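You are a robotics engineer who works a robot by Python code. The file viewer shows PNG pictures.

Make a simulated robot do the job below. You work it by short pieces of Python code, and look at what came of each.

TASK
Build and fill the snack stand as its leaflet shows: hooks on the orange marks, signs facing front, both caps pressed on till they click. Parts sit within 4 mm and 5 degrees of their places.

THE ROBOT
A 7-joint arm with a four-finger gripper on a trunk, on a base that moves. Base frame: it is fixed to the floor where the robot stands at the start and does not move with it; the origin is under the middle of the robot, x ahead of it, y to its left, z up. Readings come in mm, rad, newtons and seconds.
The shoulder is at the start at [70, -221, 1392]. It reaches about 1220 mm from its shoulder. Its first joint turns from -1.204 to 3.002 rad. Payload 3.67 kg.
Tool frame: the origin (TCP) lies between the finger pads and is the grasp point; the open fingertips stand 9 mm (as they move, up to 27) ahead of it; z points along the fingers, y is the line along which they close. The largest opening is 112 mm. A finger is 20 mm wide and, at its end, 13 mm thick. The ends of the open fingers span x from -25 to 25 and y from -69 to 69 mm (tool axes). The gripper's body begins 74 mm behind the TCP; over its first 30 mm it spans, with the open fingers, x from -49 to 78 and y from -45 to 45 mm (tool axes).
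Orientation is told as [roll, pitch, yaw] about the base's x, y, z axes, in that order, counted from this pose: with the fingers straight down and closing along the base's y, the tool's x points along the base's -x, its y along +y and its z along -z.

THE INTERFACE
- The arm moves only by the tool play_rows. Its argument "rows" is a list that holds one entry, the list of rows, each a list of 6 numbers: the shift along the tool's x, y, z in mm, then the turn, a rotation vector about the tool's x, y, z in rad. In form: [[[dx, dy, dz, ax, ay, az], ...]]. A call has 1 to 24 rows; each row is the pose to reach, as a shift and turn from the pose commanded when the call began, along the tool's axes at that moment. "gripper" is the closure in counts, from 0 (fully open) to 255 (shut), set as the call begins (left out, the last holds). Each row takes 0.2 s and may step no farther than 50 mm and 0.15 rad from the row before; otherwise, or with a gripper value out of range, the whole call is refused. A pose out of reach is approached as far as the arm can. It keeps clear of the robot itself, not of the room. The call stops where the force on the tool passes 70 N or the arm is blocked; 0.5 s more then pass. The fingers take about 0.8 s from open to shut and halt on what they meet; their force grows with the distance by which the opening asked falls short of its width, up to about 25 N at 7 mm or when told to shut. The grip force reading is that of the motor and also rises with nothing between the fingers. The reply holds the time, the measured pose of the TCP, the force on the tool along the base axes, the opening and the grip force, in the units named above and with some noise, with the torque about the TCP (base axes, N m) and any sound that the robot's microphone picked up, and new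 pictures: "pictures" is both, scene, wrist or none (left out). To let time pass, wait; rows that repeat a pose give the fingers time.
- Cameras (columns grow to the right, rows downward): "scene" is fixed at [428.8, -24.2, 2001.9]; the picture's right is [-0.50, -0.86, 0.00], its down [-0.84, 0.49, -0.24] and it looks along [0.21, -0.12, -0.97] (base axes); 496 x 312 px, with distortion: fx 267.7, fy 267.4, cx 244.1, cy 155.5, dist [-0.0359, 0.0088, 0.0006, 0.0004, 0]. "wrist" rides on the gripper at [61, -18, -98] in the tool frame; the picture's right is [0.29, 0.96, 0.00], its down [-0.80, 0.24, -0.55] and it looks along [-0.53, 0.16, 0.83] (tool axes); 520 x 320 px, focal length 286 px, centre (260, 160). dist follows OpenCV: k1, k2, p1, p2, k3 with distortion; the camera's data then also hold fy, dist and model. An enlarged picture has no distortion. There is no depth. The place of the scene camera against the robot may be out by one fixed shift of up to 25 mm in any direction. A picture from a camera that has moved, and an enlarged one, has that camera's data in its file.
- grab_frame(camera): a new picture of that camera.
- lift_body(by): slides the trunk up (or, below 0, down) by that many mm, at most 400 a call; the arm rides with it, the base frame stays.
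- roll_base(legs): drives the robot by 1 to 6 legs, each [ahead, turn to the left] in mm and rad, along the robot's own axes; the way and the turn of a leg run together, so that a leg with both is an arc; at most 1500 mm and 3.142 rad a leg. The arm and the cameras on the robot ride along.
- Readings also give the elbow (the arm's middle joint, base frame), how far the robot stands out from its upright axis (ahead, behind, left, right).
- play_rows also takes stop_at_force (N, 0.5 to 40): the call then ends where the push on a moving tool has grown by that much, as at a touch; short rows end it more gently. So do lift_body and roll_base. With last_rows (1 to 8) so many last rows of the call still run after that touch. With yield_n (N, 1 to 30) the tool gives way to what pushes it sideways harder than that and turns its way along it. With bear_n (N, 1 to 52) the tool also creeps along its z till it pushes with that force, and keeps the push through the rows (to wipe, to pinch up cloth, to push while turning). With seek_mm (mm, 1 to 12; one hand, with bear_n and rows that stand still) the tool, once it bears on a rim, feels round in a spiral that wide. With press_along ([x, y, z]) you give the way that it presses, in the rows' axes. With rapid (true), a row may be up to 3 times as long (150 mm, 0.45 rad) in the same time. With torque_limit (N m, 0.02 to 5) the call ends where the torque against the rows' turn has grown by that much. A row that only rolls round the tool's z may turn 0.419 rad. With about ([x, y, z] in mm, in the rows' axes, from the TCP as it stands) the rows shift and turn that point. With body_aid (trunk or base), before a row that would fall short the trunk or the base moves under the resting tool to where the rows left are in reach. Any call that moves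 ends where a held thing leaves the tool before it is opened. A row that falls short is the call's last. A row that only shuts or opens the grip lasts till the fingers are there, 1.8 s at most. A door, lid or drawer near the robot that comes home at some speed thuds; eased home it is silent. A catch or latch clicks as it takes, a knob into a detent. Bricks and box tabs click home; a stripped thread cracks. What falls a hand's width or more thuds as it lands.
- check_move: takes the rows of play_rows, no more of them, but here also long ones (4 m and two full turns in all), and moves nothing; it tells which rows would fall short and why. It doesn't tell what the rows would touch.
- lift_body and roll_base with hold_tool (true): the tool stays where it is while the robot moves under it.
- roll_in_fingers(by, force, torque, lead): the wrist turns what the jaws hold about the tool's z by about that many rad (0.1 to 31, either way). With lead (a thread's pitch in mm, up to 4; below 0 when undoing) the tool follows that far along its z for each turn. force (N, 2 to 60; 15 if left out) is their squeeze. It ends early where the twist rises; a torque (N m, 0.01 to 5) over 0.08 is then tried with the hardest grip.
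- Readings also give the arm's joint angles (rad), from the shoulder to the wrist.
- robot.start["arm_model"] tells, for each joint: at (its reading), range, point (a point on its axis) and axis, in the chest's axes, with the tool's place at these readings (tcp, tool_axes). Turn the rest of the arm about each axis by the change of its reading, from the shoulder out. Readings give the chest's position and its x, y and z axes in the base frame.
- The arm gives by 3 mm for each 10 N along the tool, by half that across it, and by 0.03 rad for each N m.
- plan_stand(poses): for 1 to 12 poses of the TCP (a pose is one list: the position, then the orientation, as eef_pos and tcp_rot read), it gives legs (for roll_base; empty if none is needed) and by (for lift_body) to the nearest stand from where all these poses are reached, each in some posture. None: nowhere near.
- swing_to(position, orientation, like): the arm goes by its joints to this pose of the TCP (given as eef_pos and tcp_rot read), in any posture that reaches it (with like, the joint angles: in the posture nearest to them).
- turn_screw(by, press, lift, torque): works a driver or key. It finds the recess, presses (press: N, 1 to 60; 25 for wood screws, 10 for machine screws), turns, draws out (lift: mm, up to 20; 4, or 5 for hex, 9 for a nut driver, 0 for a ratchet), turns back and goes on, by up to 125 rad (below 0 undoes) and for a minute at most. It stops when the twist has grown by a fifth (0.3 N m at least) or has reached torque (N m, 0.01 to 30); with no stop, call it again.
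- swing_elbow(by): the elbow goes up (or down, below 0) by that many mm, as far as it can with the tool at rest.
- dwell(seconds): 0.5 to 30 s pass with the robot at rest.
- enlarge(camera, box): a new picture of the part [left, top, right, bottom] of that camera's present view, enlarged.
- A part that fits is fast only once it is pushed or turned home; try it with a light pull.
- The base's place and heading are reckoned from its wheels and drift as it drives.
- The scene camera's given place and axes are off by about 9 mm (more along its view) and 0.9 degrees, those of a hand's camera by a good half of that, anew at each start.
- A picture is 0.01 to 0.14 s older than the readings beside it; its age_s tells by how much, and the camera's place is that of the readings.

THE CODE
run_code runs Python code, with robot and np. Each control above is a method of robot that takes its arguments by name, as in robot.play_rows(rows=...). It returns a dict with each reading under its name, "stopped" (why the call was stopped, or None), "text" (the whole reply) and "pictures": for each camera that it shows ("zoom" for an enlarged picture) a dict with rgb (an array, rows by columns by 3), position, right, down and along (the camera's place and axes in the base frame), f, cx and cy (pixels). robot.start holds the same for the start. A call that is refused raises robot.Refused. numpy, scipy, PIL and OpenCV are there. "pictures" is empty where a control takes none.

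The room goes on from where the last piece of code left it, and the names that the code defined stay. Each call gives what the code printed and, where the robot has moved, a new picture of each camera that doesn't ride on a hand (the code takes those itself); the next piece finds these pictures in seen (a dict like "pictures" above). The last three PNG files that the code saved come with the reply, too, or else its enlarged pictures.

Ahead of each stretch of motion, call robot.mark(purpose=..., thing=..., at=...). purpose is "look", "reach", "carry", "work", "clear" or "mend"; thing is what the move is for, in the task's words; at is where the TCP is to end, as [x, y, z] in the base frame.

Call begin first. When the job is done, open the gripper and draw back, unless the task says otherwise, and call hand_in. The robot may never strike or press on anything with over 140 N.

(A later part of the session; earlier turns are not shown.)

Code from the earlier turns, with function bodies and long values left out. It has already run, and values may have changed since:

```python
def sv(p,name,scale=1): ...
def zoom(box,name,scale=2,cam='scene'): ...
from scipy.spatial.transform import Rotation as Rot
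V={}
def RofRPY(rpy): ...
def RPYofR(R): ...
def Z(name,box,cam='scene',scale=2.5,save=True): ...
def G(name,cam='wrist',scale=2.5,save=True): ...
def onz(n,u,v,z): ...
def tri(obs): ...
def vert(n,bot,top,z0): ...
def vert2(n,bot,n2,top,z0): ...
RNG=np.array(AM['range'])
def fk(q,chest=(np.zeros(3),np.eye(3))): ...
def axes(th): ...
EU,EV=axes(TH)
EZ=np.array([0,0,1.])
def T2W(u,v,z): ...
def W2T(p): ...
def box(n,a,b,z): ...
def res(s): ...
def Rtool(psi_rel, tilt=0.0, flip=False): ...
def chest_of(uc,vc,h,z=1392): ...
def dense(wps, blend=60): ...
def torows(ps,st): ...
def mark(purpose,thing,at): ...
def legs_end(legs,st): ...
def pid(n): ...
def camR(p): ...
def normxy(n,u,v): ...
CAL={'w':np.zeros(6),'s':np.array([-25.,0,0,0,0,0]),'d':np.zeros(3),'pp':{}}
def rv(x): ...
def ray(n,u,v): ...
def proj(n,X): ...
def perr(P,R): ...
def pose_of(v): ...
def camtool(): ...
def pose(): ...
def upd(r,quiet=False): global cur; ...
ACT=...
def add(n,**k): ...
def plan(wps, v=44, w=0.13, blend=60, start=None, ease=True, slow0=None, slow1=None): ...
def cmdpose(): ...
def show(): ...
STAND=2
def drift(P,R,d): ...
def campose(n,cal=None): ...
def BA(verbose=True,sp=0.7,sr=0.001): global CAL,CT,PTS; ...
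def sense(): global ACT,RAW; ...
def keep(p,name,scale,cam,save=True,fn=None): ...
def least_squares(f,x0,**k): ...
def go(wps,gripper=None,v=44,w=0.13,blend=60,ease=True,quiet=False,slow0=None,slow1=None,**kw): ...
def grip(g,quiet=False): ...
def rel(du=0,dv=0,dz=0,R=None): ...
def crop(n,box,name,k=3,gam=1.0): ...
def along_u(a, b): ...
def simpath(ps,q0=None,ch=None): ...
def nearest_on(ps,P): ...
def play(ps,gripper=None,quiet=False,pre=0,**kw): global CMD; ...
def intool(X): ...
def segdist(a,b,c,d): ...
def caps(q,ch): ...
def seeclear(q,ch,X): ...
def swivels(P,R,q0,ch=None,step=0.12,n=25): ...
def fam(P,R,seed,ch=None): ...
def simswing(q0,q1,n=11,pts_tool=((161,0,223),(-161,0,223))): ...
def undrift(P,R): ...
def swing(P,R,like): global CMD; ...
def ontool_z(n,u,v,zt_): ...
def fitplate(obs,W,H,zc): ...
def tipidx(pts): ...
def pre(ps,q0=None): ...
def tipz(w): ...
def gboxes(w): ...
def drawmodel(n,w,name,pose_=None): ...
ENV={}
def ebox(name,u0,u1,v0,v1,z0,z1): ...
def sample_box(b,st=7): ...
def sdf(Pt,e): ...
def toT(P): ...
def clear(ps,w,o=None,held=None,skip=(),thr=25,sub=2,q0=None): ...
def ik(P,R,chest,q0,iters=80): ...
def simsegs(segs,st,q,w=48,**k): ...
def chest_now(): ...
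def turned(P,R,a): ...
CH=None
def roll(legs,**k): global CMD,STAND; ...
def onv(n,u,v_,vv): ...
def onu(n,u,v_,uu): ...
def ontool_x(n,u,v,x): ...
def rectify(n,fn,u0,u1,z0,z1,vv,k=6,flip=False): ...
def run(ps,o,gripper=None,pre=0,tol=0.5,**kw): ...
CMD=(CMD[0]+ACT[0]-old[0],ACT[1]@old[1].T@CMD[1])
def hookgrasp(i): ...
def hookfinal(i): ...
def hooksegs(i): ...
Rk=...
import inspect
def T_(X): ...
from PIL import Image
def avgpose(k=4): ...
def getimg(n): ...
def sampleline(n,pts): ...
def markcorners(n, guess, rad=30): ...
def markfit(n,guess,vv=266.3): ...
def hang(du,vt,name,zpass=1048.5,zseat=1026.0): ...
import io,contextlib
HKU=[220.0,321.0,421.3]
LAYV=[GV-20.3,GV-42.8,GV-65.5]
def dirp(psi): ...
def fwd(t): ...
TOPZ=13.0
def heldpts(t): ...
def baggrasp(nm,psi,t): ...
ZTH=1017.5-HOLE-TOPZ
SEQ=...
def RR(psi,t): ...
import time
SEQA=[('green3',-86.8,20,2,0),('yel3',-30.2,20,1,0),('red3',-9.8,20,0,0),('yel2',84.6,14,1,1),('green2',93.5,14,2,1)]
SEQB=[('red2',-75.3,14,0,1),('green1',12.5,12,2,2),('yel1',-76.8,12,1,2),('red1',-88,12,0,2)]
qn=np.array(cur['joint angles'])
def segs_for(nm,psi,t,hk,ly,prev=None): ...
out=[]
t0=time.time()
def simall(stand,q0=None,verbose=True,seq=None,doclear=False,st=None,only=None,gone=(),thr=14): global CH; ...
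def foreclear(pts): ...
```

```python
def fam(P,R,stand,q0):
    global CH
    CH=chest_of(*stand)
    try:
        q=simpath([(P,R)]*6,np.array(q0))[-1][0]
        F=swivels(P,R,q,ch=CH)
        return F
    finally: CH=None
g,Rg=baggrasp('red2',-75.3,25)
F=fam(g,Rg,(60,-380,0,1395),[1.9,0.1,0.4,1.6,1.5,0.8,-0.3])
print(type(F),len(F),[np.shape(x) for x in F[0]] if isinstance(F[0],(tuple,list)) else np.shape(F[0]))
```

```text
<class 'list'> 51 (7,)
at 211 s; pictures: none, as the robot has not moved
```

```python
def famtab(nm,psi,t,stand,q0=[1.9,0.1,0.4,1.6,1.5,0.8,-0.3]):
    global CH
    g,Rg=baggrasp(nm,psi,t)
    F=fam(g,Rg,stand,q0); CH=chest_of(*stand); rows=[]
    try:
        for q in F:
            o=simpath([(g,Rg)],q)[0]
            if o[2]>0.01: continue
            q=o[0]; mg=np.minimum(q-RNG[:,0],RNG[:,1]-q).min()
            rows.append((round(foreclear(o[1])),round(mg,2),np.round(W2T(o[1][3])),np.round(q,1),tipidx(o[1])))
    finally: CH=None
    ok=[r for r in rows if r[1]>0.1]
    ok.sort(key=lambda r:-r[0])
    good=[r for r in ok if r[0]>=40]
    print(nm,psi,t,stand,'best',ok[0] if ok else None,'| n>=40:',len(good), 'lowest ok elbow',min([tuple(r[2][::-1]) for r in good]) if good else None)
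for stand in [(60,-380,0,1395),(-40,-370,0,1395),(-120,-340,-10,1395)]:
    for nm,psi,t in [('red2',-75.3,14),('red2',-75.3,30),('green1',12.5,12),('green1',-167.5,20),('red1',-88,12),('red1',-88,25)]:
        famtab(nm,psi,t,stand)
```

```text
red2 -75.3 14 (60, -380, 0, 1395) best (21, np.float64(0.11), array([ 126.,  166., 1539.]), array([ 1.9, -0.3,  0.1,  1.6,  2.5,  0.5, -0.9]), (163, 977)) | n>=40: 0 lowest ok elbow None
red2 -75.3 30 (60, -380, 0, 1395) best (46, np.float64(0.15), array([ 143.,  180., 1508.]), array([ 1.9, -0.2,  0.3,  1.5,  2. ,  0.8, -0.5]), (139, 978)) | n>=40: 1 lowest ok elbow (np.float64(1508.0), np.float64(180.0), np.float64(143.0))
green1 12.5 12 (60, -380, 0, 1395) best (9, np.float64(0.37), array([ 255.,  196., 1518.]), array([ 1.9, -0. ,  0.3,  1.5,  2.2,  0.3, -2.3]), (312, 1028)) | n>=40: 0 lowest ok elbow None
green1 -167.5 20 (60, -380, 0, 1395) best (51, np.float64(0.11), array([ 225.,  208., 1398.]), array([ 1.6, -0.1,  0.3,  0.9,  2.8,  1.2,  0.2]), (264, 1141)) | n>=40: 3 lowest ok elbow (np.float64(1380.0), np.float64(210.0), np.float64(263.0))
red1 -88 12 (60, -380, 0, 1395) best (51, np.float64(0.16), array([ 191.,  196., 1482.]), array([ 1.8, -0.2,  0.1,  1.2,  2.7,  0.7, -1.1]), (256, 1085)) | n>=40: 7 lowest ok elbow (np.float64(1431.0), np.float64(207.0), np.float64(333.0))
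red1 -88 25 (60, -380, 0, 1395) best (48, np.float64(0.14), array([ 142.,  188., 1461.]), array([ 1.8, -0.3,  0.1,  1.2,  2.5,  0.8, -0.9]), (182, 1077)) | n>=40: 4 lowest ok elbow (np.float64(1450.0), np.float64(204.0), np.float64(215.0))
red2 -75.3 14 (-40, -370, 0, 1395) best (39, np.float64(0.14), array([  48.,  180., 1550.]), array([ 2. , -0.3, -0. ,  1.7,  2.7,  0.3, -1.1]), (246, 973)) | n>=40: 0 lowest ok elbow None
red2 -75.3 30 (-40, -370, 0, 1395) best (76, np.float64(0.15), array([  49.,  185., 1531.]), array([ 1.9, -0.2,  0.1,  1.6,  2. ,  0.6, -0.5]), (209, 968)) | n>=40: 3 lowest ok elbow (np.float64(1518.0), np.float64(205.0), np.float64(138.0))
green1 12.5 12 (-40, -370, 0, 1395) best (13, np.float64(0.13), array([ 171.,  200., 1540.]), array([ 1.9, -0. ,  0.1,  1.6,  2.7,  0.2, -2.9]), (390, 1017)) | n>=40: 0 lowest ok elbow None
green1 -167.5 20 (-40, -370, 0, 1395) best (66, np.float64(0.13), array([ 188.,  220., 1426.]), array([1.7, 0. , 0.3, 1. , 2.7, 1.1, 0.1]), (382, 1136)) | n>=40: 5 lowest ok elbow (np.float64(1377.0), np.float64(213.0), np.float64(271.0))
red1 -88 12 (-40, -370, 0, 1395) best (60, np.float64(0.2), array([ 151.,  210., 1498.]), array([ 1.8, -0.1,  0.1,  1.3,  2.7,  0.6, -1.1]), (372, 1082)) | n>=40: 7 lowest ok elbow (np.float64(1449.0), np.float64(204.0), np.float64(300.0))
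red1 -88 25 (-40, -370, 0, 1395) best (74, np.float64(0.13), array([  51.,  198., 1477.]), array([ 1.8, -0.3, -0.1,  1.3,  2.7,  0.6, -1. ]), (254, 1070)) | n>=40: 8 lowest ok elbow (np.float64(1450.0), np.float64(215.0), np.float64(235.0))
red2 -75.3 14 (-120, -340, -10, 1395) best (40, np.float64(0.11), array([  44.,  183., 1551.]), array([ 2. , -0.3,  0. ,  1.7,  2.5,  0.3, -1.1]), (204, 961)) | n>=40: 1 lowest ok elbow (np.float64(1551.0), np.float64(183.0), np.float64(44.0))
red2 -75.3 30 (-120, -340, -10, 1395) best (70, np.float64(0.17), array([  70.,  192., 1531.]), array([ 1.9, -0.2,  0.2,  1.7,  1.8,  0.7, -0.4]), (189, 956)) | n>=40: 2 lowest ok elbow (np.float64(1520.0), np.float64(196.0), np.float64(122.0))
green1 12.5 12 (-120, -340, -10, 1395) best (9, np.float64(0.19), array([ 178.,  188., 1533.]), array([ 1.9, -0. ,  0.2,  1.6,  2.5,  0.2, -2.8]), (349, 1018)) | n>=40: 0 lowest ok elbow None
green1 -167.5 20 (-120, -340, -10, 1395) best (61, np.float64(0.18), array([ 161.,  208., 1422.]), array([ 1.7, -0.1,  0.3,  1. ,  2.7,  1.1,  0. ]), (291, 1129)) | n>=40: 4 lowest ok elbow (np.float64(1389.0), np.float64(199.0), np.float64(223.0))
red1 -88 12 (-120, -340, -10, 1395) best (58, np.float64(0.22), array([ 128.,  202., 1494.]), array([ 1.8, -0.1,  0.1,  1.3,  2.6,  0.6, -1.2]), (294, 1078)) | n>=40: 6 lowest ok elbow (np.float64(1461.0), np.float64(189.0), np.float64(247.0))
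red1 -88 25 (-120, -340, -10, 1395) best (76, np.float64(0.11), array([  47.,  201., 1479.]), array([ 1.8, -0.3, -0. ,  1.3,  2.6,  0.6, -1. ]), (194, 1058)) | n>=40: 6 lowest ok elbow (np.float64(1463.0), np.float64(203.0), np.float64(178.0))
at 211 s; pictures: none, as the robot has not moved
```

```python
for stand in [(-60,-370,0,1395),(-130,-360,0,1395),(-180,-330,-8,1395)]:
    for nm,psi,t,q0 in [('green1',12.5,0,[1.9,-0.1,0.1,1.5,0,-0.3,-0.2]),('green1',-167.5,8,[1.8,0,0.2,1.2,2.6,0.7,0.1]),('red2',-75.3,25,[1.9,0.1,0.4,1.6,1.5,0.8,-0.3])]:
        famtab(nm,psi,t,stand,q0)
    CH=chest_of(*stand)
    for hk in (0,1,2):
        P_=T2W(HKU[hk],190,985); o=simpath([(P_,Rtool(0,8))]*5,np.array([2.0,0.5,0,2.0,0,0.3,-0.5]))[-1]
        print('  hang',hk,np.round(o[0],1),tipidx(o[1]),np.round(W2T(o[1][3])))
    CH=None
```

```text
green1 12.5 0 (-60, -370, 0, 1395) best (55, np.float64(0.13), array([  30.,  191., 1511.]), array([ 1.9, -0.3, -0.2,  1.4,  0.6, -0.5, -0.6]), (294, 1041)) | n>=40: 12 lowest ok elbow (np.float64(1506.0), np.float64(204.0), np.float64(229.0))
green1 -167.5 8 (-60, -370, 0, 1395) best (68, np.float64(0.16), array([ 189.,  214., 1476.]), array([1.8, 0.1, 0.3, 1.2, 2.7, 0.8, 0.1]), (420, 1100)) | n>=40: 6 lowest ok elbow (np.float64(1415.0), np.float64(202.0), np.float64(300.0))
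red2 -75.3 25 (-60, -370, 0, 1395) best (73, np.float64(0.11), array([   9.,  177., 1539.]), array([ 1.9, -0.3, -0. ,  1.7,  2.2,  0.4, -0.7]), (217, 964)) | n>=40: 4 lowest ok elbow (np.float64(1536.0), np.float64(199.0), np.float64(108.0))
  hang 0 [ 2.2  0.2 -0.   2.2  0.2  0.2 -0.4] (551, 800) [ 244.  126. 1684.]
  hang 1 [ 2.3  0.3 -0.2  2.2  0.1  0.1 -0.5] (690, 779) [ 330.  101. 1682.]
  hang 2 [ 2.3  0.5 -0.3  2.1 -0.   0.  -0.5] (818, 749) [ 404.   65. 1676.]
green1 12.5 0 (-130, -360, 0, 1395) best (68, np.float64(0.15), array([ -26.,  206., 1505.]), array([ 1.9, -0.2, -0.3,  1.5,  0.8, -0.5, -0.8]), (350, 1038)) | n>=40: 14 lowest ok elbow (np.float64(1505.0), np.float64(206.0), np.float64(-26.0))
green1 -167.5 8 (-130, -360, 0, 1395) best (73, np.float64(0.19), array([ 165.,  218., 1485.]), array([1.8, 0.2, 0.2, 1.3, 2.7, 0.7, 0.1]), (504, 1088)) | n>=40: 6 lowest ok elbow (np.float64(1423.0), np.float64(195.0), np.float64(278.0))
red2 -75.3 25 (-130, -360, 0, 1395) best (86, np.float64(0.12), array([ -49.,  191., 1539.]), array([ 1.9, -0.3, -0.1,  1.7,  2.3,  0.3, -0.7]), (272, 960)) | n>=40: 6 lowest ok elbow (np.float64(1535.0), np.float64(210.0), np.float64(129.0))
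  hang 0 [ 2.3  0.3 -0.1  2.2  0.2  0.1 -0.5] (651, 779) [ 239.  118. 1684.]
  hang 1 [ 2.3  0.4 -0.3  2.2  0.   0.1 -0.5] (783, 749) [ 317.   83. 1680.]
  hang 2 [ 2.3  0.6 -0.4  2.  -0.1 -0.1 -0.6] (905, 714) [ 384.   42. 1670.]
green1 12.5 0 (-180, -330, -8, 1395) best (68, np.float64(0.13), array([ -13.,  212., 1513.]), array([ 1.9, -0.3, -0.2,  1.5,  0.7, -0.5, -0.8]), (299, 1035)) | n>=40: 12 lowest ok elbow (np.float64(1513.0), np.float64(212.0), np.float64(-13.0))
green1 -167.5 8 (-180, -330, -8, 1395) best (71, np.float64(0.21), array([ 153.,  212., 1482.]), array([1.8, 0.1, 0.3, 1.3, 2.6, 0.7, 0. ]), (425, 1092)) | n>=40: 5 lowest ok elbow (np.float64(1437.0), np.float64(190.0), np.float64(242.0))
red2 -75.3 25 (-180, -330, -8, 1395) best (81, np.float64(0.14), array([ -17.,  203., 1547.]), array([ 1.9, -0.3, -0. ,  1.7,  2. ,  0.4, -0.6]), (248, 954)) | n>=40: 4 lowest ok elbow (np.float64(1535.0), np.float64(205.0), np.float64(121.0))
  hang 0 [ 2.2  0.2 -0.1  2.2  0.1  0.1 -0.5] (618, 799) [ 230.  103. 1682.]
  hang 1 [ 2.3  0.4 -0.2  2.1 -0.   0.  -0.6] (749, 785) [ 303.   66. 1676.]
  hang 2 [ 2.3  0.5 -0.3  2.  -0.1 -0.1 -0.6] (871, 766) [ 366.   24. 1663.]
at 211 s; pictures: none, as the robot has not moved
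```

```python
C0=CMD[0].copy()
mark('clear','third hook',C0+EZ*52-EV*22)
go([(C0+EZ*52-EV*22,Rk)],v=25)
sense()
G('h2n','wrist',2.5)
mark('reach','green bag',baggrasp('green3',-86.8,20)[0])
roll([[-95,0]])
sense(); print(T_(ACT[0]),T_(CMD[0]),STAND, T_(chest_now()[0]))
G('st5a','wrist',2.5)
```

```text
t 212.8 T [ 423.   198.8 1079.9] F [ 1.  -0.7  0.2] Tq [-0.    0.01  0.  ] w 25.8 gf 0.1 | q [ 2.3   0.26  0.46  2.44  0.93  0.68 -0.86] elb [ 655.  142. 1708.] chz 1395.3 stop None []
   err [-0.2  1.6  0.4] [ 4.5  0.6 -4.7] lean [0.0, -0.0004]
t 214.5 T [ 421.6  105.9 1079.1] F [-0.3 -0.6 -0.9] Tq [-0.    0.01  0.01] w 25.8 gf 0.1 | q [ 2.3   0.26  0.46  2.44  0.93  0.68 -0.86] elb [ 656.   45. 1706.] chz 1394.6 stop None []
[166.3, 239.1, -0.253] [0.0008, -0.0005, 1.0]
[ 421.6  105.9 1079.1] [ 421.8  104.3 1078.7] 5 [ 311.  -420.6 1394.6]
at 215 s; pictures: scene, h2n.png, st5a.png
```

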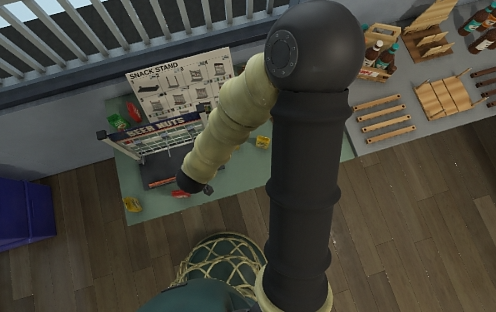

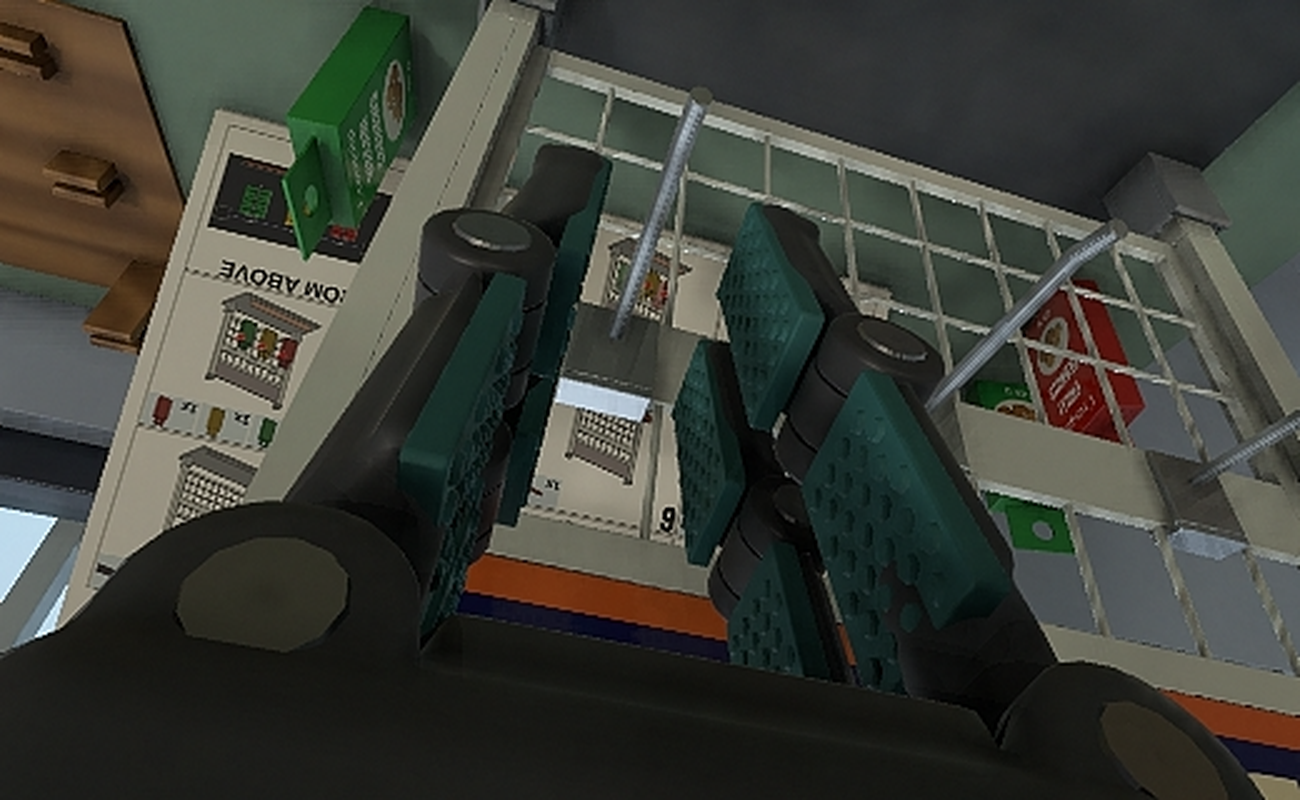

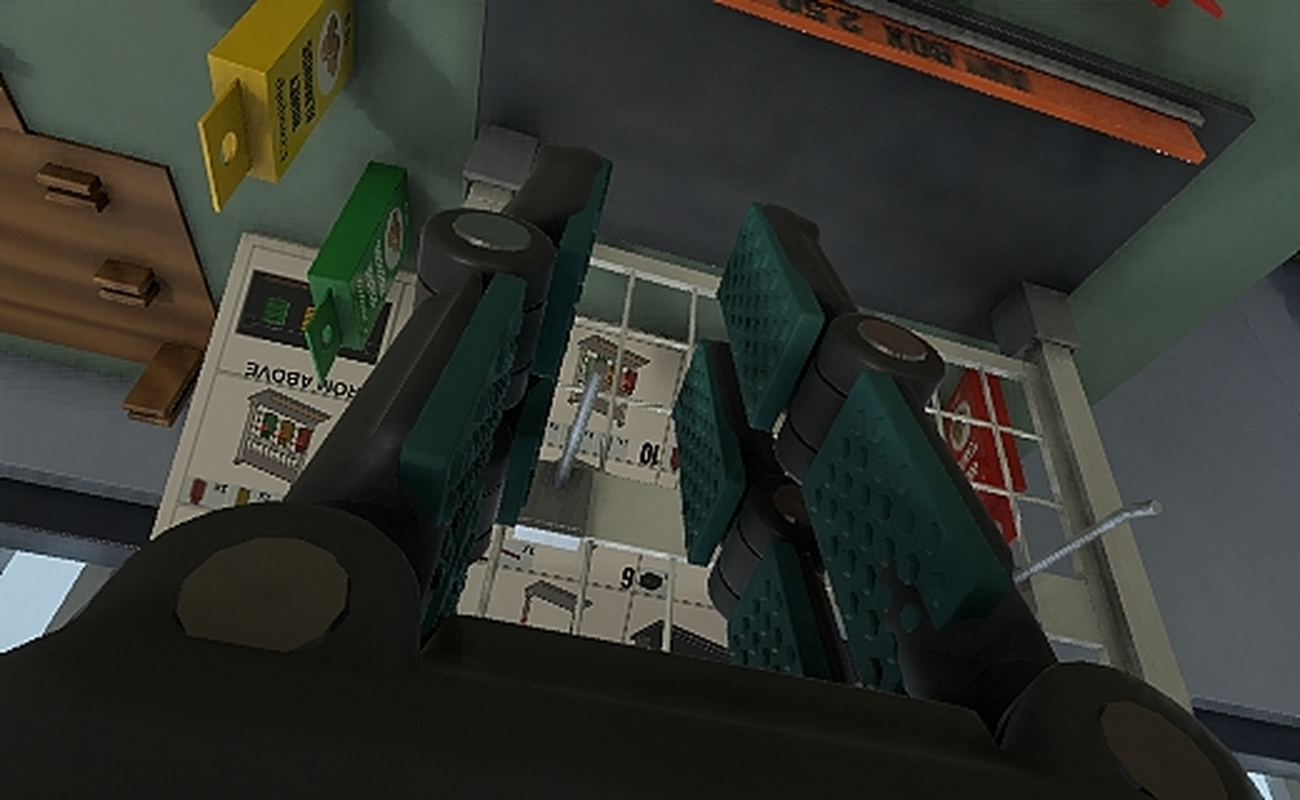

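```python
for nm,obs in dict(t2=[('h2m',719,153),('h2n',700,95)],t1=[('h2n',1119,229),('h2d',1141,353),('h1m',714,153)],t0=[('h1d',1123,347),('h0m',711,178)]).items():
    X,e=tri(obs); print(nm,T_(X),e)
print('st5 t2',T_(onz('st5a',597,367,1017.3)),'t0',T_(onz('st5a',1156,507,1017.3)))
for nm,obs in dict(t2=[('h2m',719,153),('h2n',700,95),('st5a',597,367)],t0=[('h1d',1123,347),('h0m',711,178),('st5a',1156,507)]).items():
    X,e=tri(obs); print(nm,T_(X),e)
print(CAL['d'])
Z('st5z',[270,0,520,90],'wrist',2.5)
```

```text
t2 [ 421.5  187.2 1011.8] [0.8, 0.8]
t1 [ 321.2  184.4 1018.6] [0.1, 0.4, 0.5]
t0 [ 220.3  185.5 1018.7] [0.1, 0.1]
st5 t2 [ 422.9  184.1 1017.3] t0 [ 219.1  186.5 1017.3]
t2 [ 422.6  183.7 1017.6] [0.7, 1.0, 0.4]
t0 [ 220.1  185.8 1018.2] [0.3, 0.1, 0.2]
{0: array([-0.36, -2.4 ,  0.  ]), 2: array([-1.91, -1.29, -0.  ]), 3: array([ 1.05, -0.73,  0.  ]), 4: array([ 0., -0., -0.]), 5: array([ 0., -0., -0.])}
at 215 s; pictures: st5z.png
```

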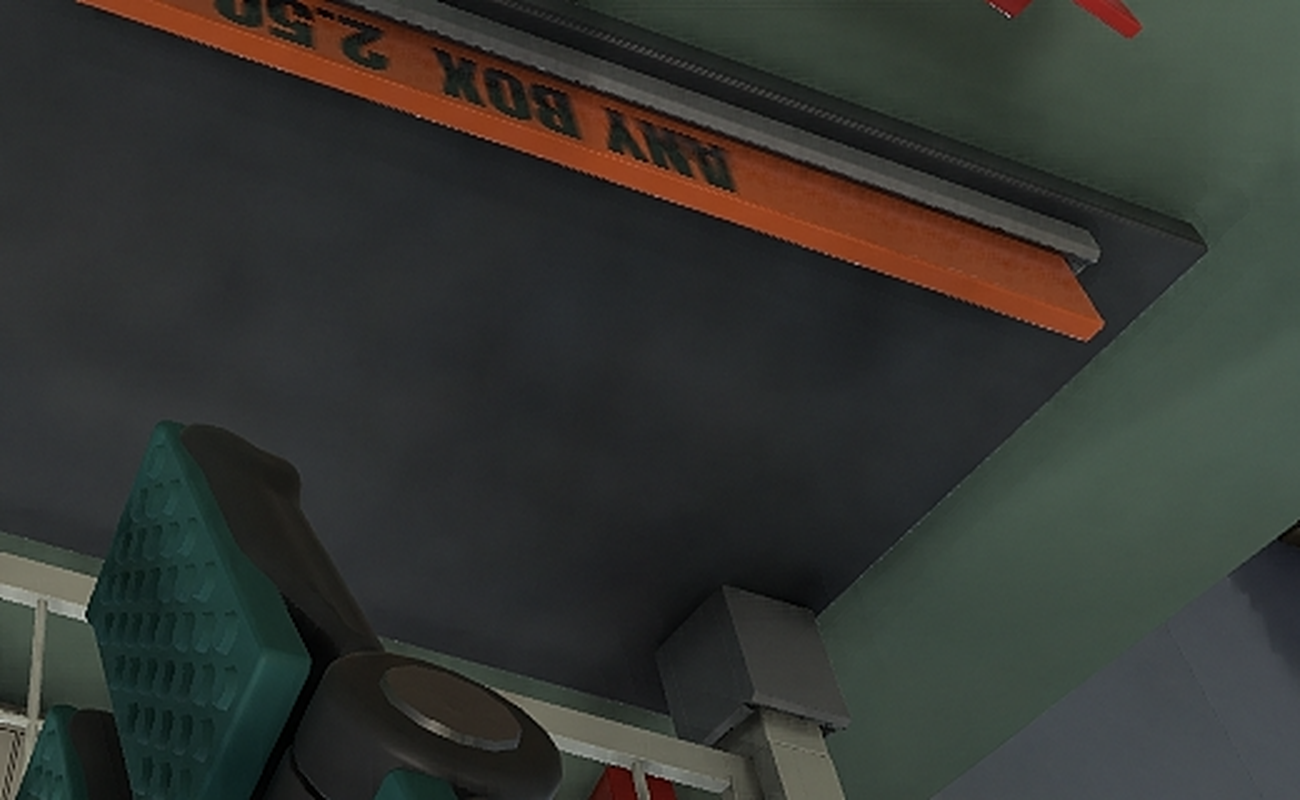

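```python
TIP=[np.array([220.1,185.6,1018.3]),np.array([321.2,184.4,1018.4]),np.array([422.3,183.9,1018.0])]
LAYD=[65.7,43.2,20.5]
nm,psi,t='green3',-86.8,20
g,Rg=baggrasp(nm,psi,t); pg=g-Rg[:,2]*70
wps=[(pg-Rg[:,2]*70,Rg,60),(pg,Rg)]
ps=plan(wps); o=pre(ps); clear(ps,80,o)
mark('reach','green bag',g)
run(ps,o,gripper=73)
sense(); perr(pg,Rg)
G('g3a','wrist',2.5)
```

```text
rows 16 qend [ 2.2   0.79  0.08  2.23  1.11  0.86 -0.24] margin [0.65 0.69 2.12 0.05 1.64 1.1  2.17] ikerr 0.0000 elb [ 901.  -34. 1581.] tip [857 725]
clear {}
t 218.1 T [768.6  72.8 957.3] F [ 0.6  0.6 -0.6] Tq [ 0.   -0.04 -0.03] w 80.3 gf 0.0 | q [ 2.21  0.78  0.07  2.23  1.12  0.85 -0.24] elb [ 899.  -35. 1588.] chz 1394.4 stop None []
   err [ 1.7 -1.2  5.2] [1.7 1.1 0.5] lean [0.0001, -0.0007]
at 218 s; pictures: scene, g3a.png
```

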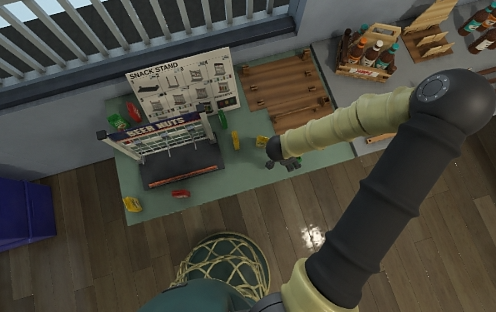

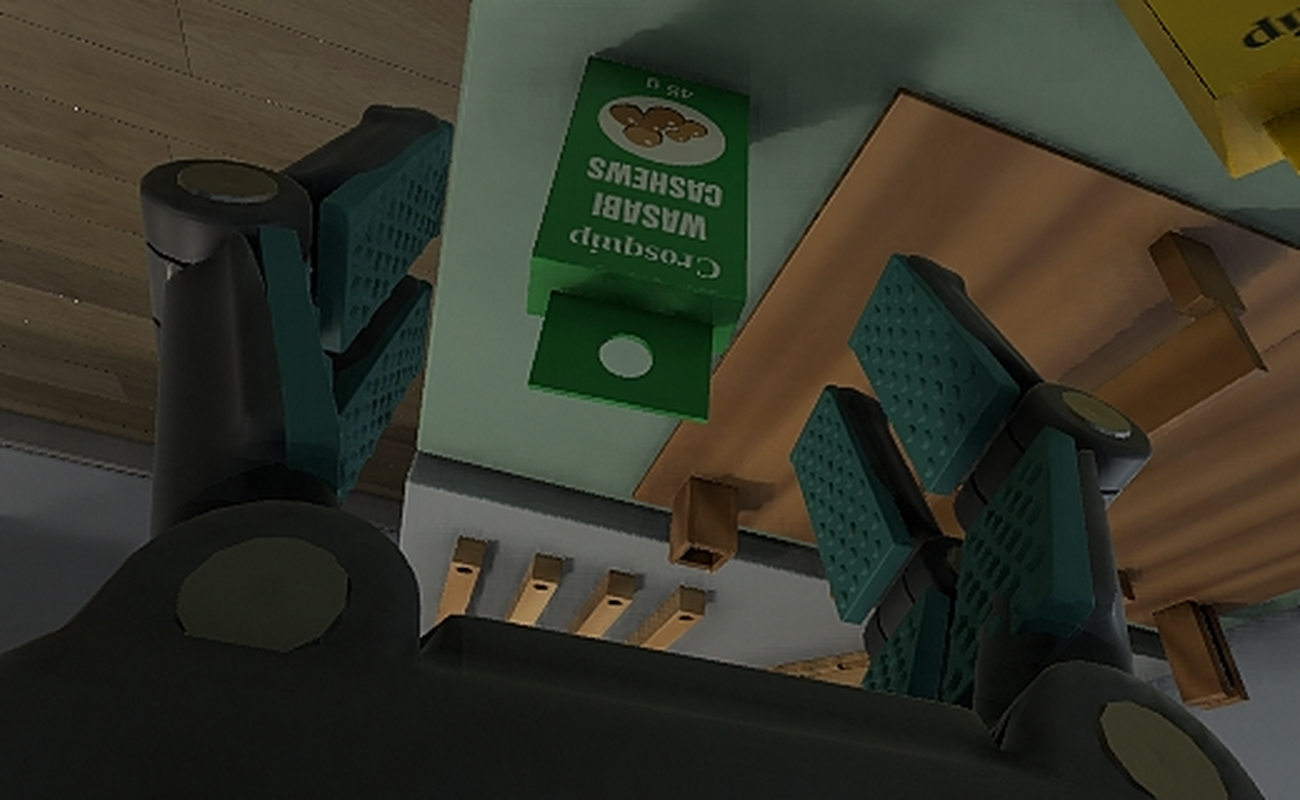

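```python
Z('g3z',[130,10,390,180],'wrist',2.5)
im=np.array(Image.open('g3z.png')).astype(np.float32)
Image.fromarray(np.clip(255*(im/255)**0.6,0,255).astype(np.uint8)).save('g3z.png')
```

```text
at 218 s; pictures: g3z.png
```

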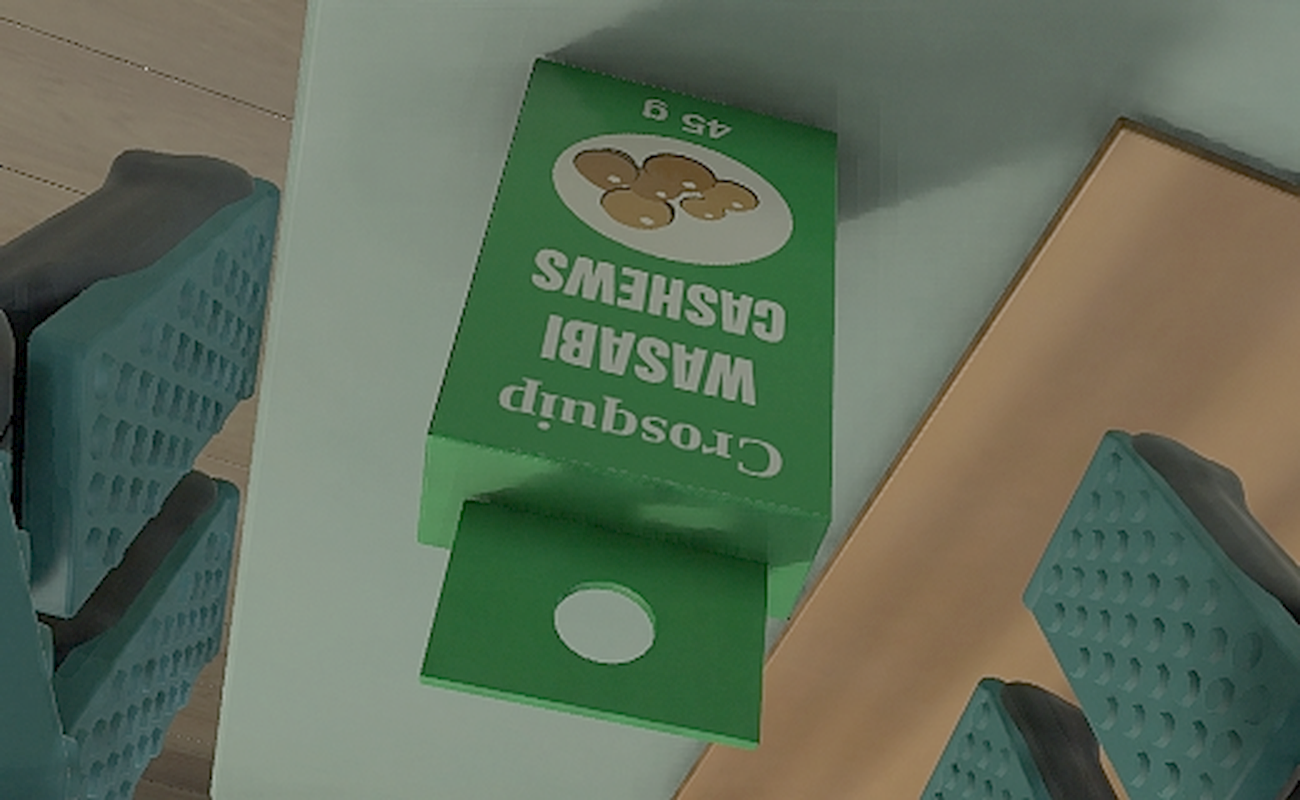

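```python
from scipy.optimize import least_squares
DIM=dict(W=55.5,T=21.0,H=97.5,TW=44.0,TH_=30.5,TT=2.0,HZ=17.6)
def boxmodel(D):
    W,Tk,H,TW,TH_,TT,HZ=[D[k] for k in ('W','T','H','TW','TH_','TT','HZ')]
    # (right, ahead, up) from the centre of the box top
    return dict(bR=(W/2,-Tk/2,-H),bL=(-W/2,-Tk/2,-H),tR=(W/2,-Tk/2,0),tL=(-W/2,-Tk/2,0),kR=(W/2,Tk/2,0),kL=(-W/2,Tk/2,0),
      sR=(TW/2,-TT/2,0),sL=(-TW/2,-TT/2,0),uR=(TW/2,-TT/2,TH_),uL=(-TW/2,-TT/2,TH_),hole=(0,-TT/2,HZ))
def boxpt(p,m):
    u,v,z,psi=p[:4]; d=dirp(psi); r=np.cross(d,EZ)
    return T2W(u,v,z)+r*m[0]+d*m[1]+EZ*m[2]
obs=dict(bR=(537,57),bL=(837,133),tR=(427,433),tL=(831,520),kR=(418,542),kL=(790,619),sR=(464,501),sL=(766,563),uR=(421,676),uL=(758,742),hole=(606,619))
keys=['T','H','TW','TH_','HZ']
def res(p):
    D=dict(DIM); D.update(zip(keys,p[4:])); M=boxmodel(D)
    return np.concatenate([np.array(proj('g3z',boxpt(p,M[k])))-obs[k] for k in obs])
s=least_squares(res,[811,76,899,-87]+[DIM[k] for k in keys]); print(np.round(s.x,1),np.round(s.fun,1)); print('bottom',s.x[2]-s.x[5])
p=s.x; c=boxpt(p,(0,-1,0)); 
def onbox(n,u,v,p,off):
    d=dirp(p[3]); c=T2W(*p[:3])+d*off
    A=onz(n,u,v,800); B=onz(n,u,v,900); k=((c-A)@d)/((B-A)@d); X=A+k*(B-A)
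    return np.round([(X-c)@np.cross(d,EZ),X[2]-c[2]],1)
for px in [(554,612),(657,626),(612,575),(606,664)]: print(onbox('g3z',*px,p,-1))
```

```text
[810.9  77.7 901.9 -82.8  21.3  99.7  43.1  31.9  16.8] [-2.   0.6 -0.4 -1.1 -0.2  2.2  0.   2.  -1.2  2.1 -2.7  1.6  2.5 -4.6  2.2 -3.   0.6  0.1  0.6  0.1 -0.2 -0. ]
bottom 802.2464800681032
[ 6.9 17.4]
[-6.9 16.2]
[0.  8.9]
[-0.9 24.3]
at 218 s; pictures: none, as the robot has not moved
```

```python
for a,b,z in (('bR','bL',802.2),('tR','tL',901.9),('uR','uL',933.8)):
    A=W2T(onz('g3z',*obs[a],z));B=W2T(onz('g3z',*obs[b],z)); print(a,np.round((A+B)/2,1),np.round(np.linalg.norm(A-B),1),np.round(np.degrees(np.arctan2(*(A-B)[1::-1])),1))
DIM.update(T=21.3,H=99.7,TW=43.1,TH_=31.9,HZ=16.7)
HOLE=16.7
def approach(p,t,name,zerr=None):
    Rg=Rtool(p[3],t); g=T2W(p[0],p[1],p[2]-TOPZ)-dirp(p[3])*fwd(t)
    e=ACT[0]-CMD[0]
    if zerr is not None: e[2]=zerr
    gc=g-e
    ps=plan([(gc-Rg[:,2]*35,Rg,15),(gc,Rg)],v=24)
    mark('reach',name,g)
    play(ps)
    sense(); d=ACT[0]-g; dd=dirp(p[3])
    print('arrival: right %.1f ahead %.1f up %.1f'%(d@np.cross(dd,EZ),d@dd,d[2]))
    return g,Rg
p[3]=-83.3
g,Rg=approach(p,20,'green bag',zerr=3.5)
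G('g3b','wrist',2.5)
```

```text
bR [800.3  76.6 802.2] 55.3 -83.2
tR [800.   76.2 901.9] 55.4 -82.9
uR [810.   77.5 933.8] 43.2 -82.8
t 219.6 T [788.6  75.7 889.7] F [0.1 0.5 0.6] Tq [ 0.03  0.01 -0.01] w 80.3 gf 0.0 | q [ 2.05  0.81  0.1   2.14  0.98  0.82 -0.22] elb [ 906.  -15. 1529.] chz 1394.4 stop None []
   err [-0.  -0.7  4.3] [ 6.9 -1.2 -4.7] lean [0.0001, -0.0008]
arrival: right -0.7 ahead -1.6 up 0.8
at 220 s; pictures: scene, g3b.png
```

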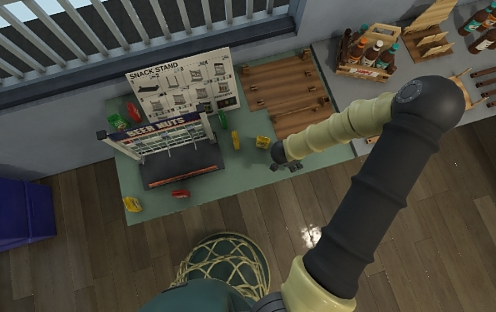

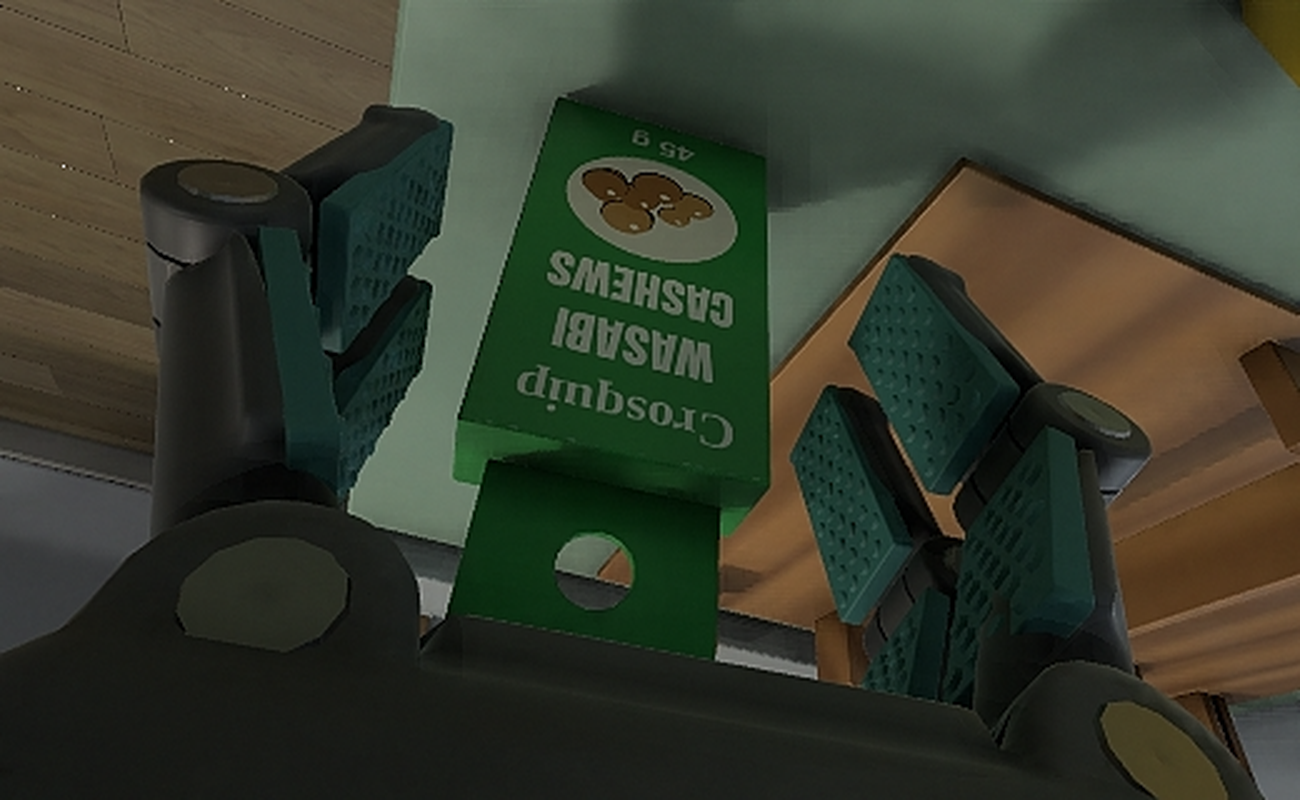

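```python
def boxpt6(p,m):
    d=dirp(p[3]); r=np.cross(d,EZ); v=r*m[0]+d*m[1]+EZ*m[2]
    if len(p)>4: v=Rot.from_rotvec(r*np.radians(p[4])+d*np.radians(p[5])).apply(v)
    return T2W(*p[:3])+v
def fitbox(n,obs,p0,full=False,quiet=False):
    M=boxmodel(DIM)
    f=lambda p: np.concatenate([np.array(proj(n,boxpt6(p,M[k])))-obs[k] for k in obs])
    s=least_squares(f,list(p0[:4])+([0,0] if full else []))
    p=s.x; d=dirp(p[3]); rel_=T2W(*p[:3])-V[n]['tcp']
    if not quiet: print(n,'box',np.round(p,1),'rms %.1f'%np.sqrt(np.mean(s.fun**2)),'| top rel TCP: right %.1f ahead %.1f up %.1f'%(rel_@np.cross(d,EZ),rel_@d,rel_[2]))
    return p
fitbox('g3b',dict(bR=(558,97),bL=(767,158),tR=(457,420),tL=(769,487),kR=(454,479),kL=(735,537),sR=(488,460),sL=(720,508),hole=(594,570)),p)
mark('reach','green bag',ACT[0])
grip(139)
sense()
G('g3c','wrist',2.5)
```

```text
g3b box [809.2  77.4 901.2 -82.6] rms 1.9 | top rel TCP: right 1.0 ahead 20.6 up 11.5
t 220.6 T [788.3  75.4 889.5] F [1.  0.1 0. ] Tq [-0.02 -0.04  0.  ] w 55.7 gf 14.1 | q [ 2.05  0.81  0.1   2.14  0.98  0.81 -0.22] elb [ 906.  -15. 1529.] chz 1394.3 stop None ['mean force: [0.01, 0.16, 0.15]']
   err [-0.4 -1.1  4. ] [ 6.4  0.4 -4.7] lean [0.0001, -0.0007]
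at 221 s; pictures: scene, g3c.png
```

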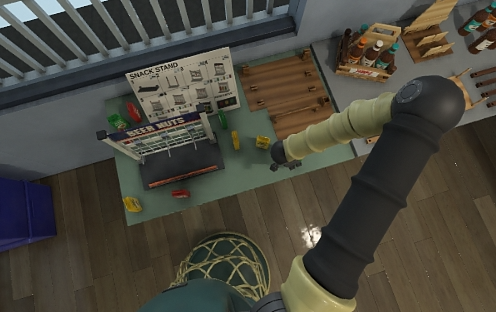

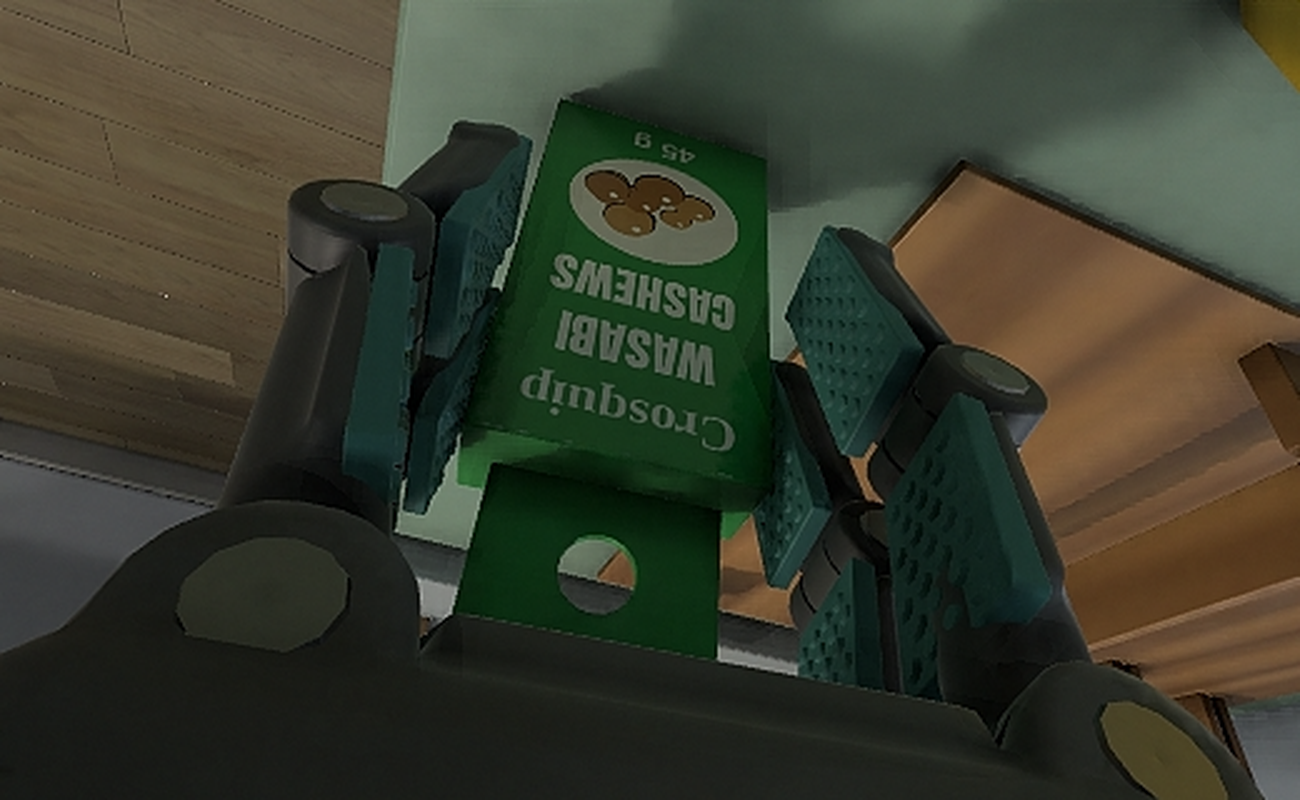

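```python
pb=fitbox('g3c',dict(bR=(562,99),bL=(767,158),tR=(462,424),tL=(772,490),kR=(458,482),kL=(736,540),sR=(491,463),sL=(721,510),hole=(597,574)),p)
IH=dict(ahead=20.9,up=11.3,right=0.4)
def preins(hk,IH,gap=14):
    return T2W(TIP[hk][0]-IH['right'],TIP[hk][1]-gap-IH['ahead'],TIP[hk][2]-1.2-HOLE-IH['up'])
R20=Rtool(0,20)
ENV.pop('green3'); ENV.pop('green3.')
P0=CMD[0].copy()
pin=preins(2,IH)-T2W(-1,2,3)+T2W(0,0,0)
wps=[(P0+EZ*100,Rg,55),(T2W(620,85,990),Rtool(-30,20),100),(pin-EV*25+EU*6,R20,22),(pin,R20)]
ps=plan(wps,slow0=(10,15)); o=pre(ps); clear(ps,55,o,held=heldpts(20))
```

```text
g3c box [809.1  77.7 901.2 -82.6] rms 2.0 | top rel TCP: right 0.4 ahead 21.0 up 11.8
rows 18 qend [ 2.11  0.22  0.4   2.29  0.75  0.66 -0.78] margin [0.68 0.62 2.16 0.1  1.75 1.18 2.22] ikerr 0.0000 elb [ 634.  104. 1626.] tip [875 803]
clear {('table', 'held'): (9, 0), ('hook2', 'held'): (14, 17)}
at 221 s; pictures: none, as the robot has not moved
```

```python
mark('carry','green bag',T2W(TIP[2][0],TIP[2][1]+LAYD[0]-21,985))
run(ps,o)
sense(); print(T_(ACT[0]),T_(preins(2,IH)))
G('g3d','wrist',2.5)
Z('g3e',[170,170,310,270],'wrist',2)
```

```text
t 224.8 T [422.1 147.9 990.3] F [ 0.4  0.3 -0.7] Tq [-0.03  0.02 -0.02] w 55.7 gf 14.0 | q [ 2.12  0.21  0.4   2.29  0.76  0.66 -0.77] elb [ 631.  104. 1631.] chz 1393.4 stop None []
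   err [-0.8  0.9  4.5] [ 3.7  0.9 -0.3] lean [0.0001, -0.0006]
[422.1 147.9 990.3] [421.9 149.  988.8]
at 225 s; pictures: scene, g3d.png, g3e.png
```

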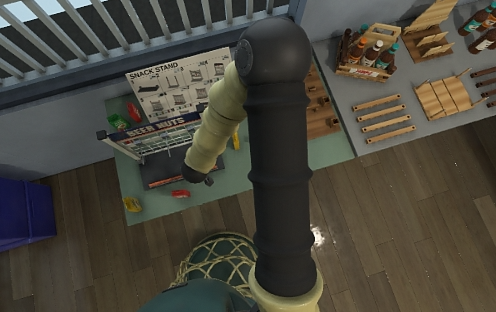

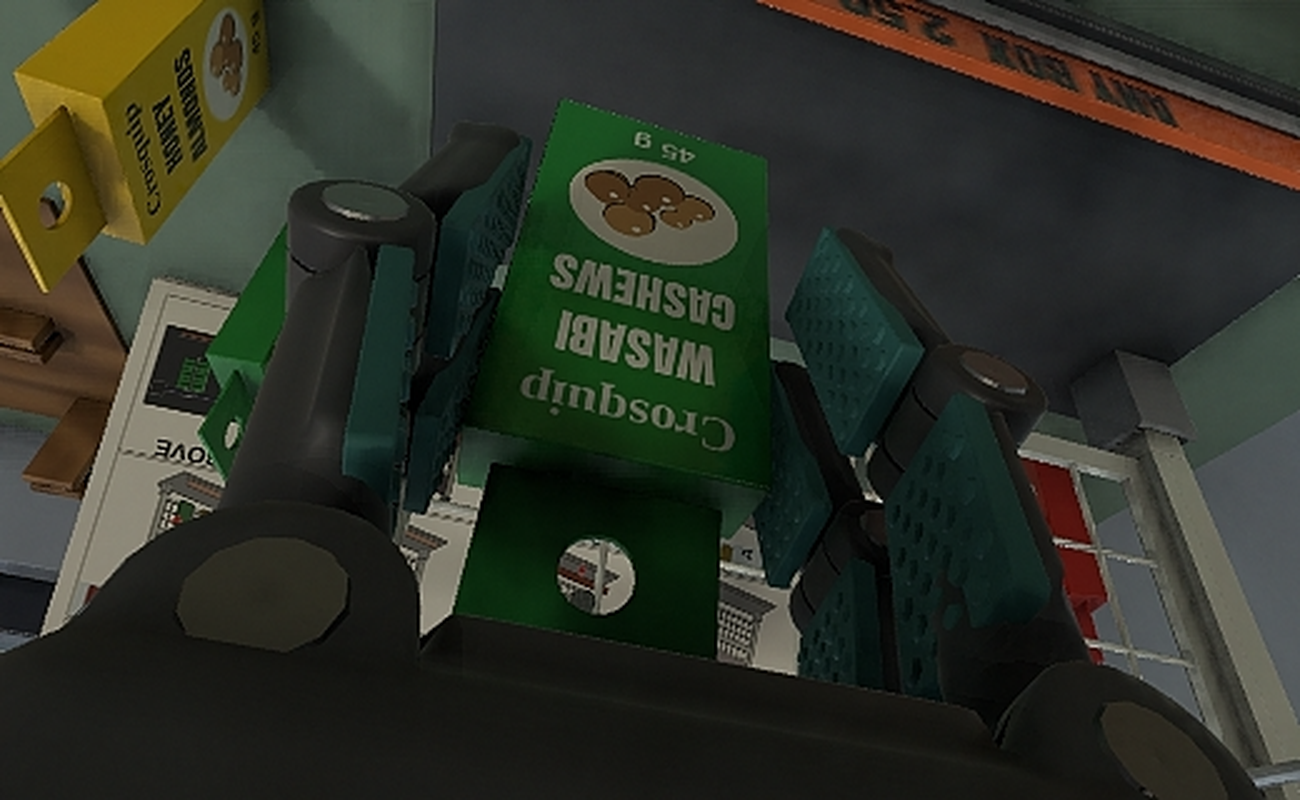

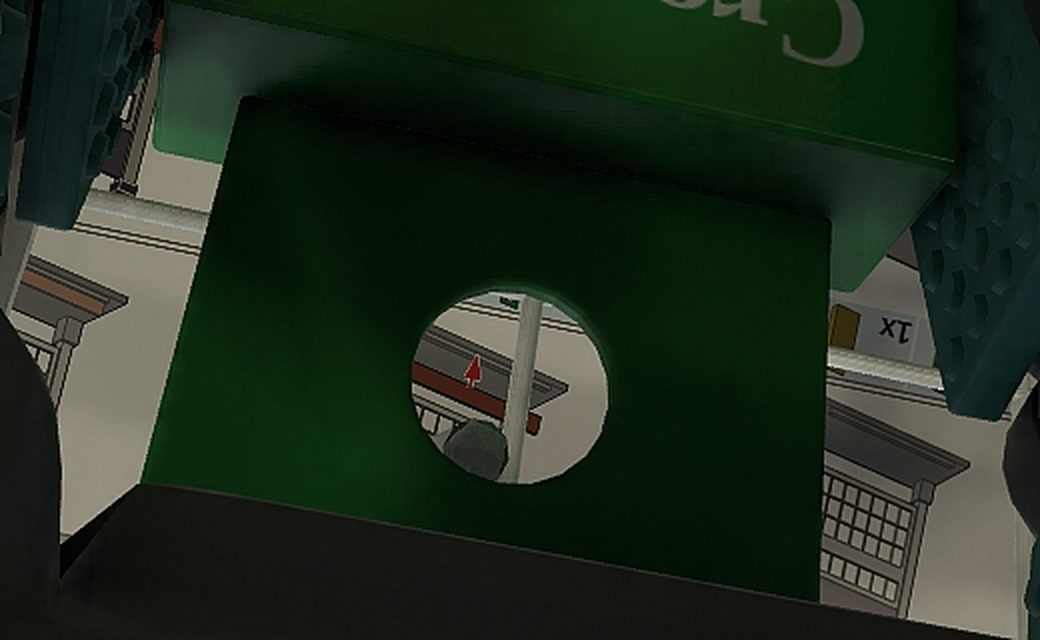

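```python
def sight(n,holepx,tippx,hk,IH):
    A=W2T(V[n]['tcp'])
    H=W2T(onv(n,*holepx,A[1]+IH['ahead'])); Tp=W2T(onv(n,*tippx,TIP[hk][1]))
    print('tcp',np.round(A,1),'hole',np.round(H,1),'tip',np.round(Tp,1),'nominal',TIP[hk],'tip-hole',np.round(Tp-H,1))
    return H,Tp
H,Tp=sight('g3e',(510,388),(476,448),2,IH)
print('hole width',T_(onv('g3e',411,375,168.8)),T_(onv('g3e',608,402,168.8)),'top',T_(onv('g3e',505,485,167.8)),'bottom',T_(onv('g3e',520,292,169.8)))
```

```text
tcp [422.1 147.9 990.3] hole [ 422.2  168.8 1019.3] tip [ 421.8  183.9 1018. ] nominal [ 422.3  183.9 1018. ] tip-hole [-0.4 15.1 -1.3]
hole width [ 428.8  168.8 1019.8] [ 415.6  168.8 1019. ] top [ 421.8  167.8 1026.2] bottom [ 422.4  169.8 1012. ]
at 225 s; pictures: none, as the robot has not moved
```

```python
def thread(H,Tp,hk,ly,R,name):
    C0=CMD[0].copy(); du=Tp[0]-H[0]; dz=Tp[2]-H[2]; gap=Tp[1]-H[1]; L=gap+LAYD[ly]
    def Pq(s,z): return (C0+EU*du*min(1,s/max(gap-5,1))+EV*s+EZ*z,R)
    zt=dz-1.0; zr=dz-3.5; zf=dz-7.4
    S=list(np.arange(4,L-1,5.0))
    ps=[]
    for s in S:
        z=np.interp(s,[0,max(gap-5,1),gap+3,gap+14,L-7,L] if L-7>gap+14 else [0,max(gap-5,1),gap+3,gap+12,gap+13,L],[0,zt,zt,zr,zr,zr-1.5])
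        ps.append(Pq(s,z))
    ps+=[Pq(L,zr-2.4),Pq(L,zf)]
    mark('carry',name,ps[-1][0])
    r=play(ps,stop_at_force=3)
    sense(); print('hole now',np.round(W2T(ACT[0])+H-W2T(Pt0),1),'aim',np.round(Tp+[0,LAYD[ly],-7.4],1))
    return r
Pt0=V['g3e']['tcp']
r=thread(H,Tp,2,0,R20,'green bag')
G('g3f','wrist',2.5)
```

```text
t 229.3 T [424.8 229.6 983.9] F [-1.2 -0.8 -1.5] Tq [ 0.   -0.01  0.03] w 55.7 gf 13.7 | q [ 2.12  0.16  0.35  2.12  0.87  0.49 -0.89] elb [ 607.  108. 1636.] chz 1393.5 stop stopped in row 18: the force on the tool changed by as much as was asked; the commanded pose now lies on the row's line, as far along as the tool got []
   err [2.3 3.2 4.4] [ 3.5  0.  -0.4] lean [0.0001, -0.0004]
hole now [ 425.   250.5 1013. ] aim [ 421.8  249.6 1010.6]
at 229 s; pictures: scene, g3f.png
```

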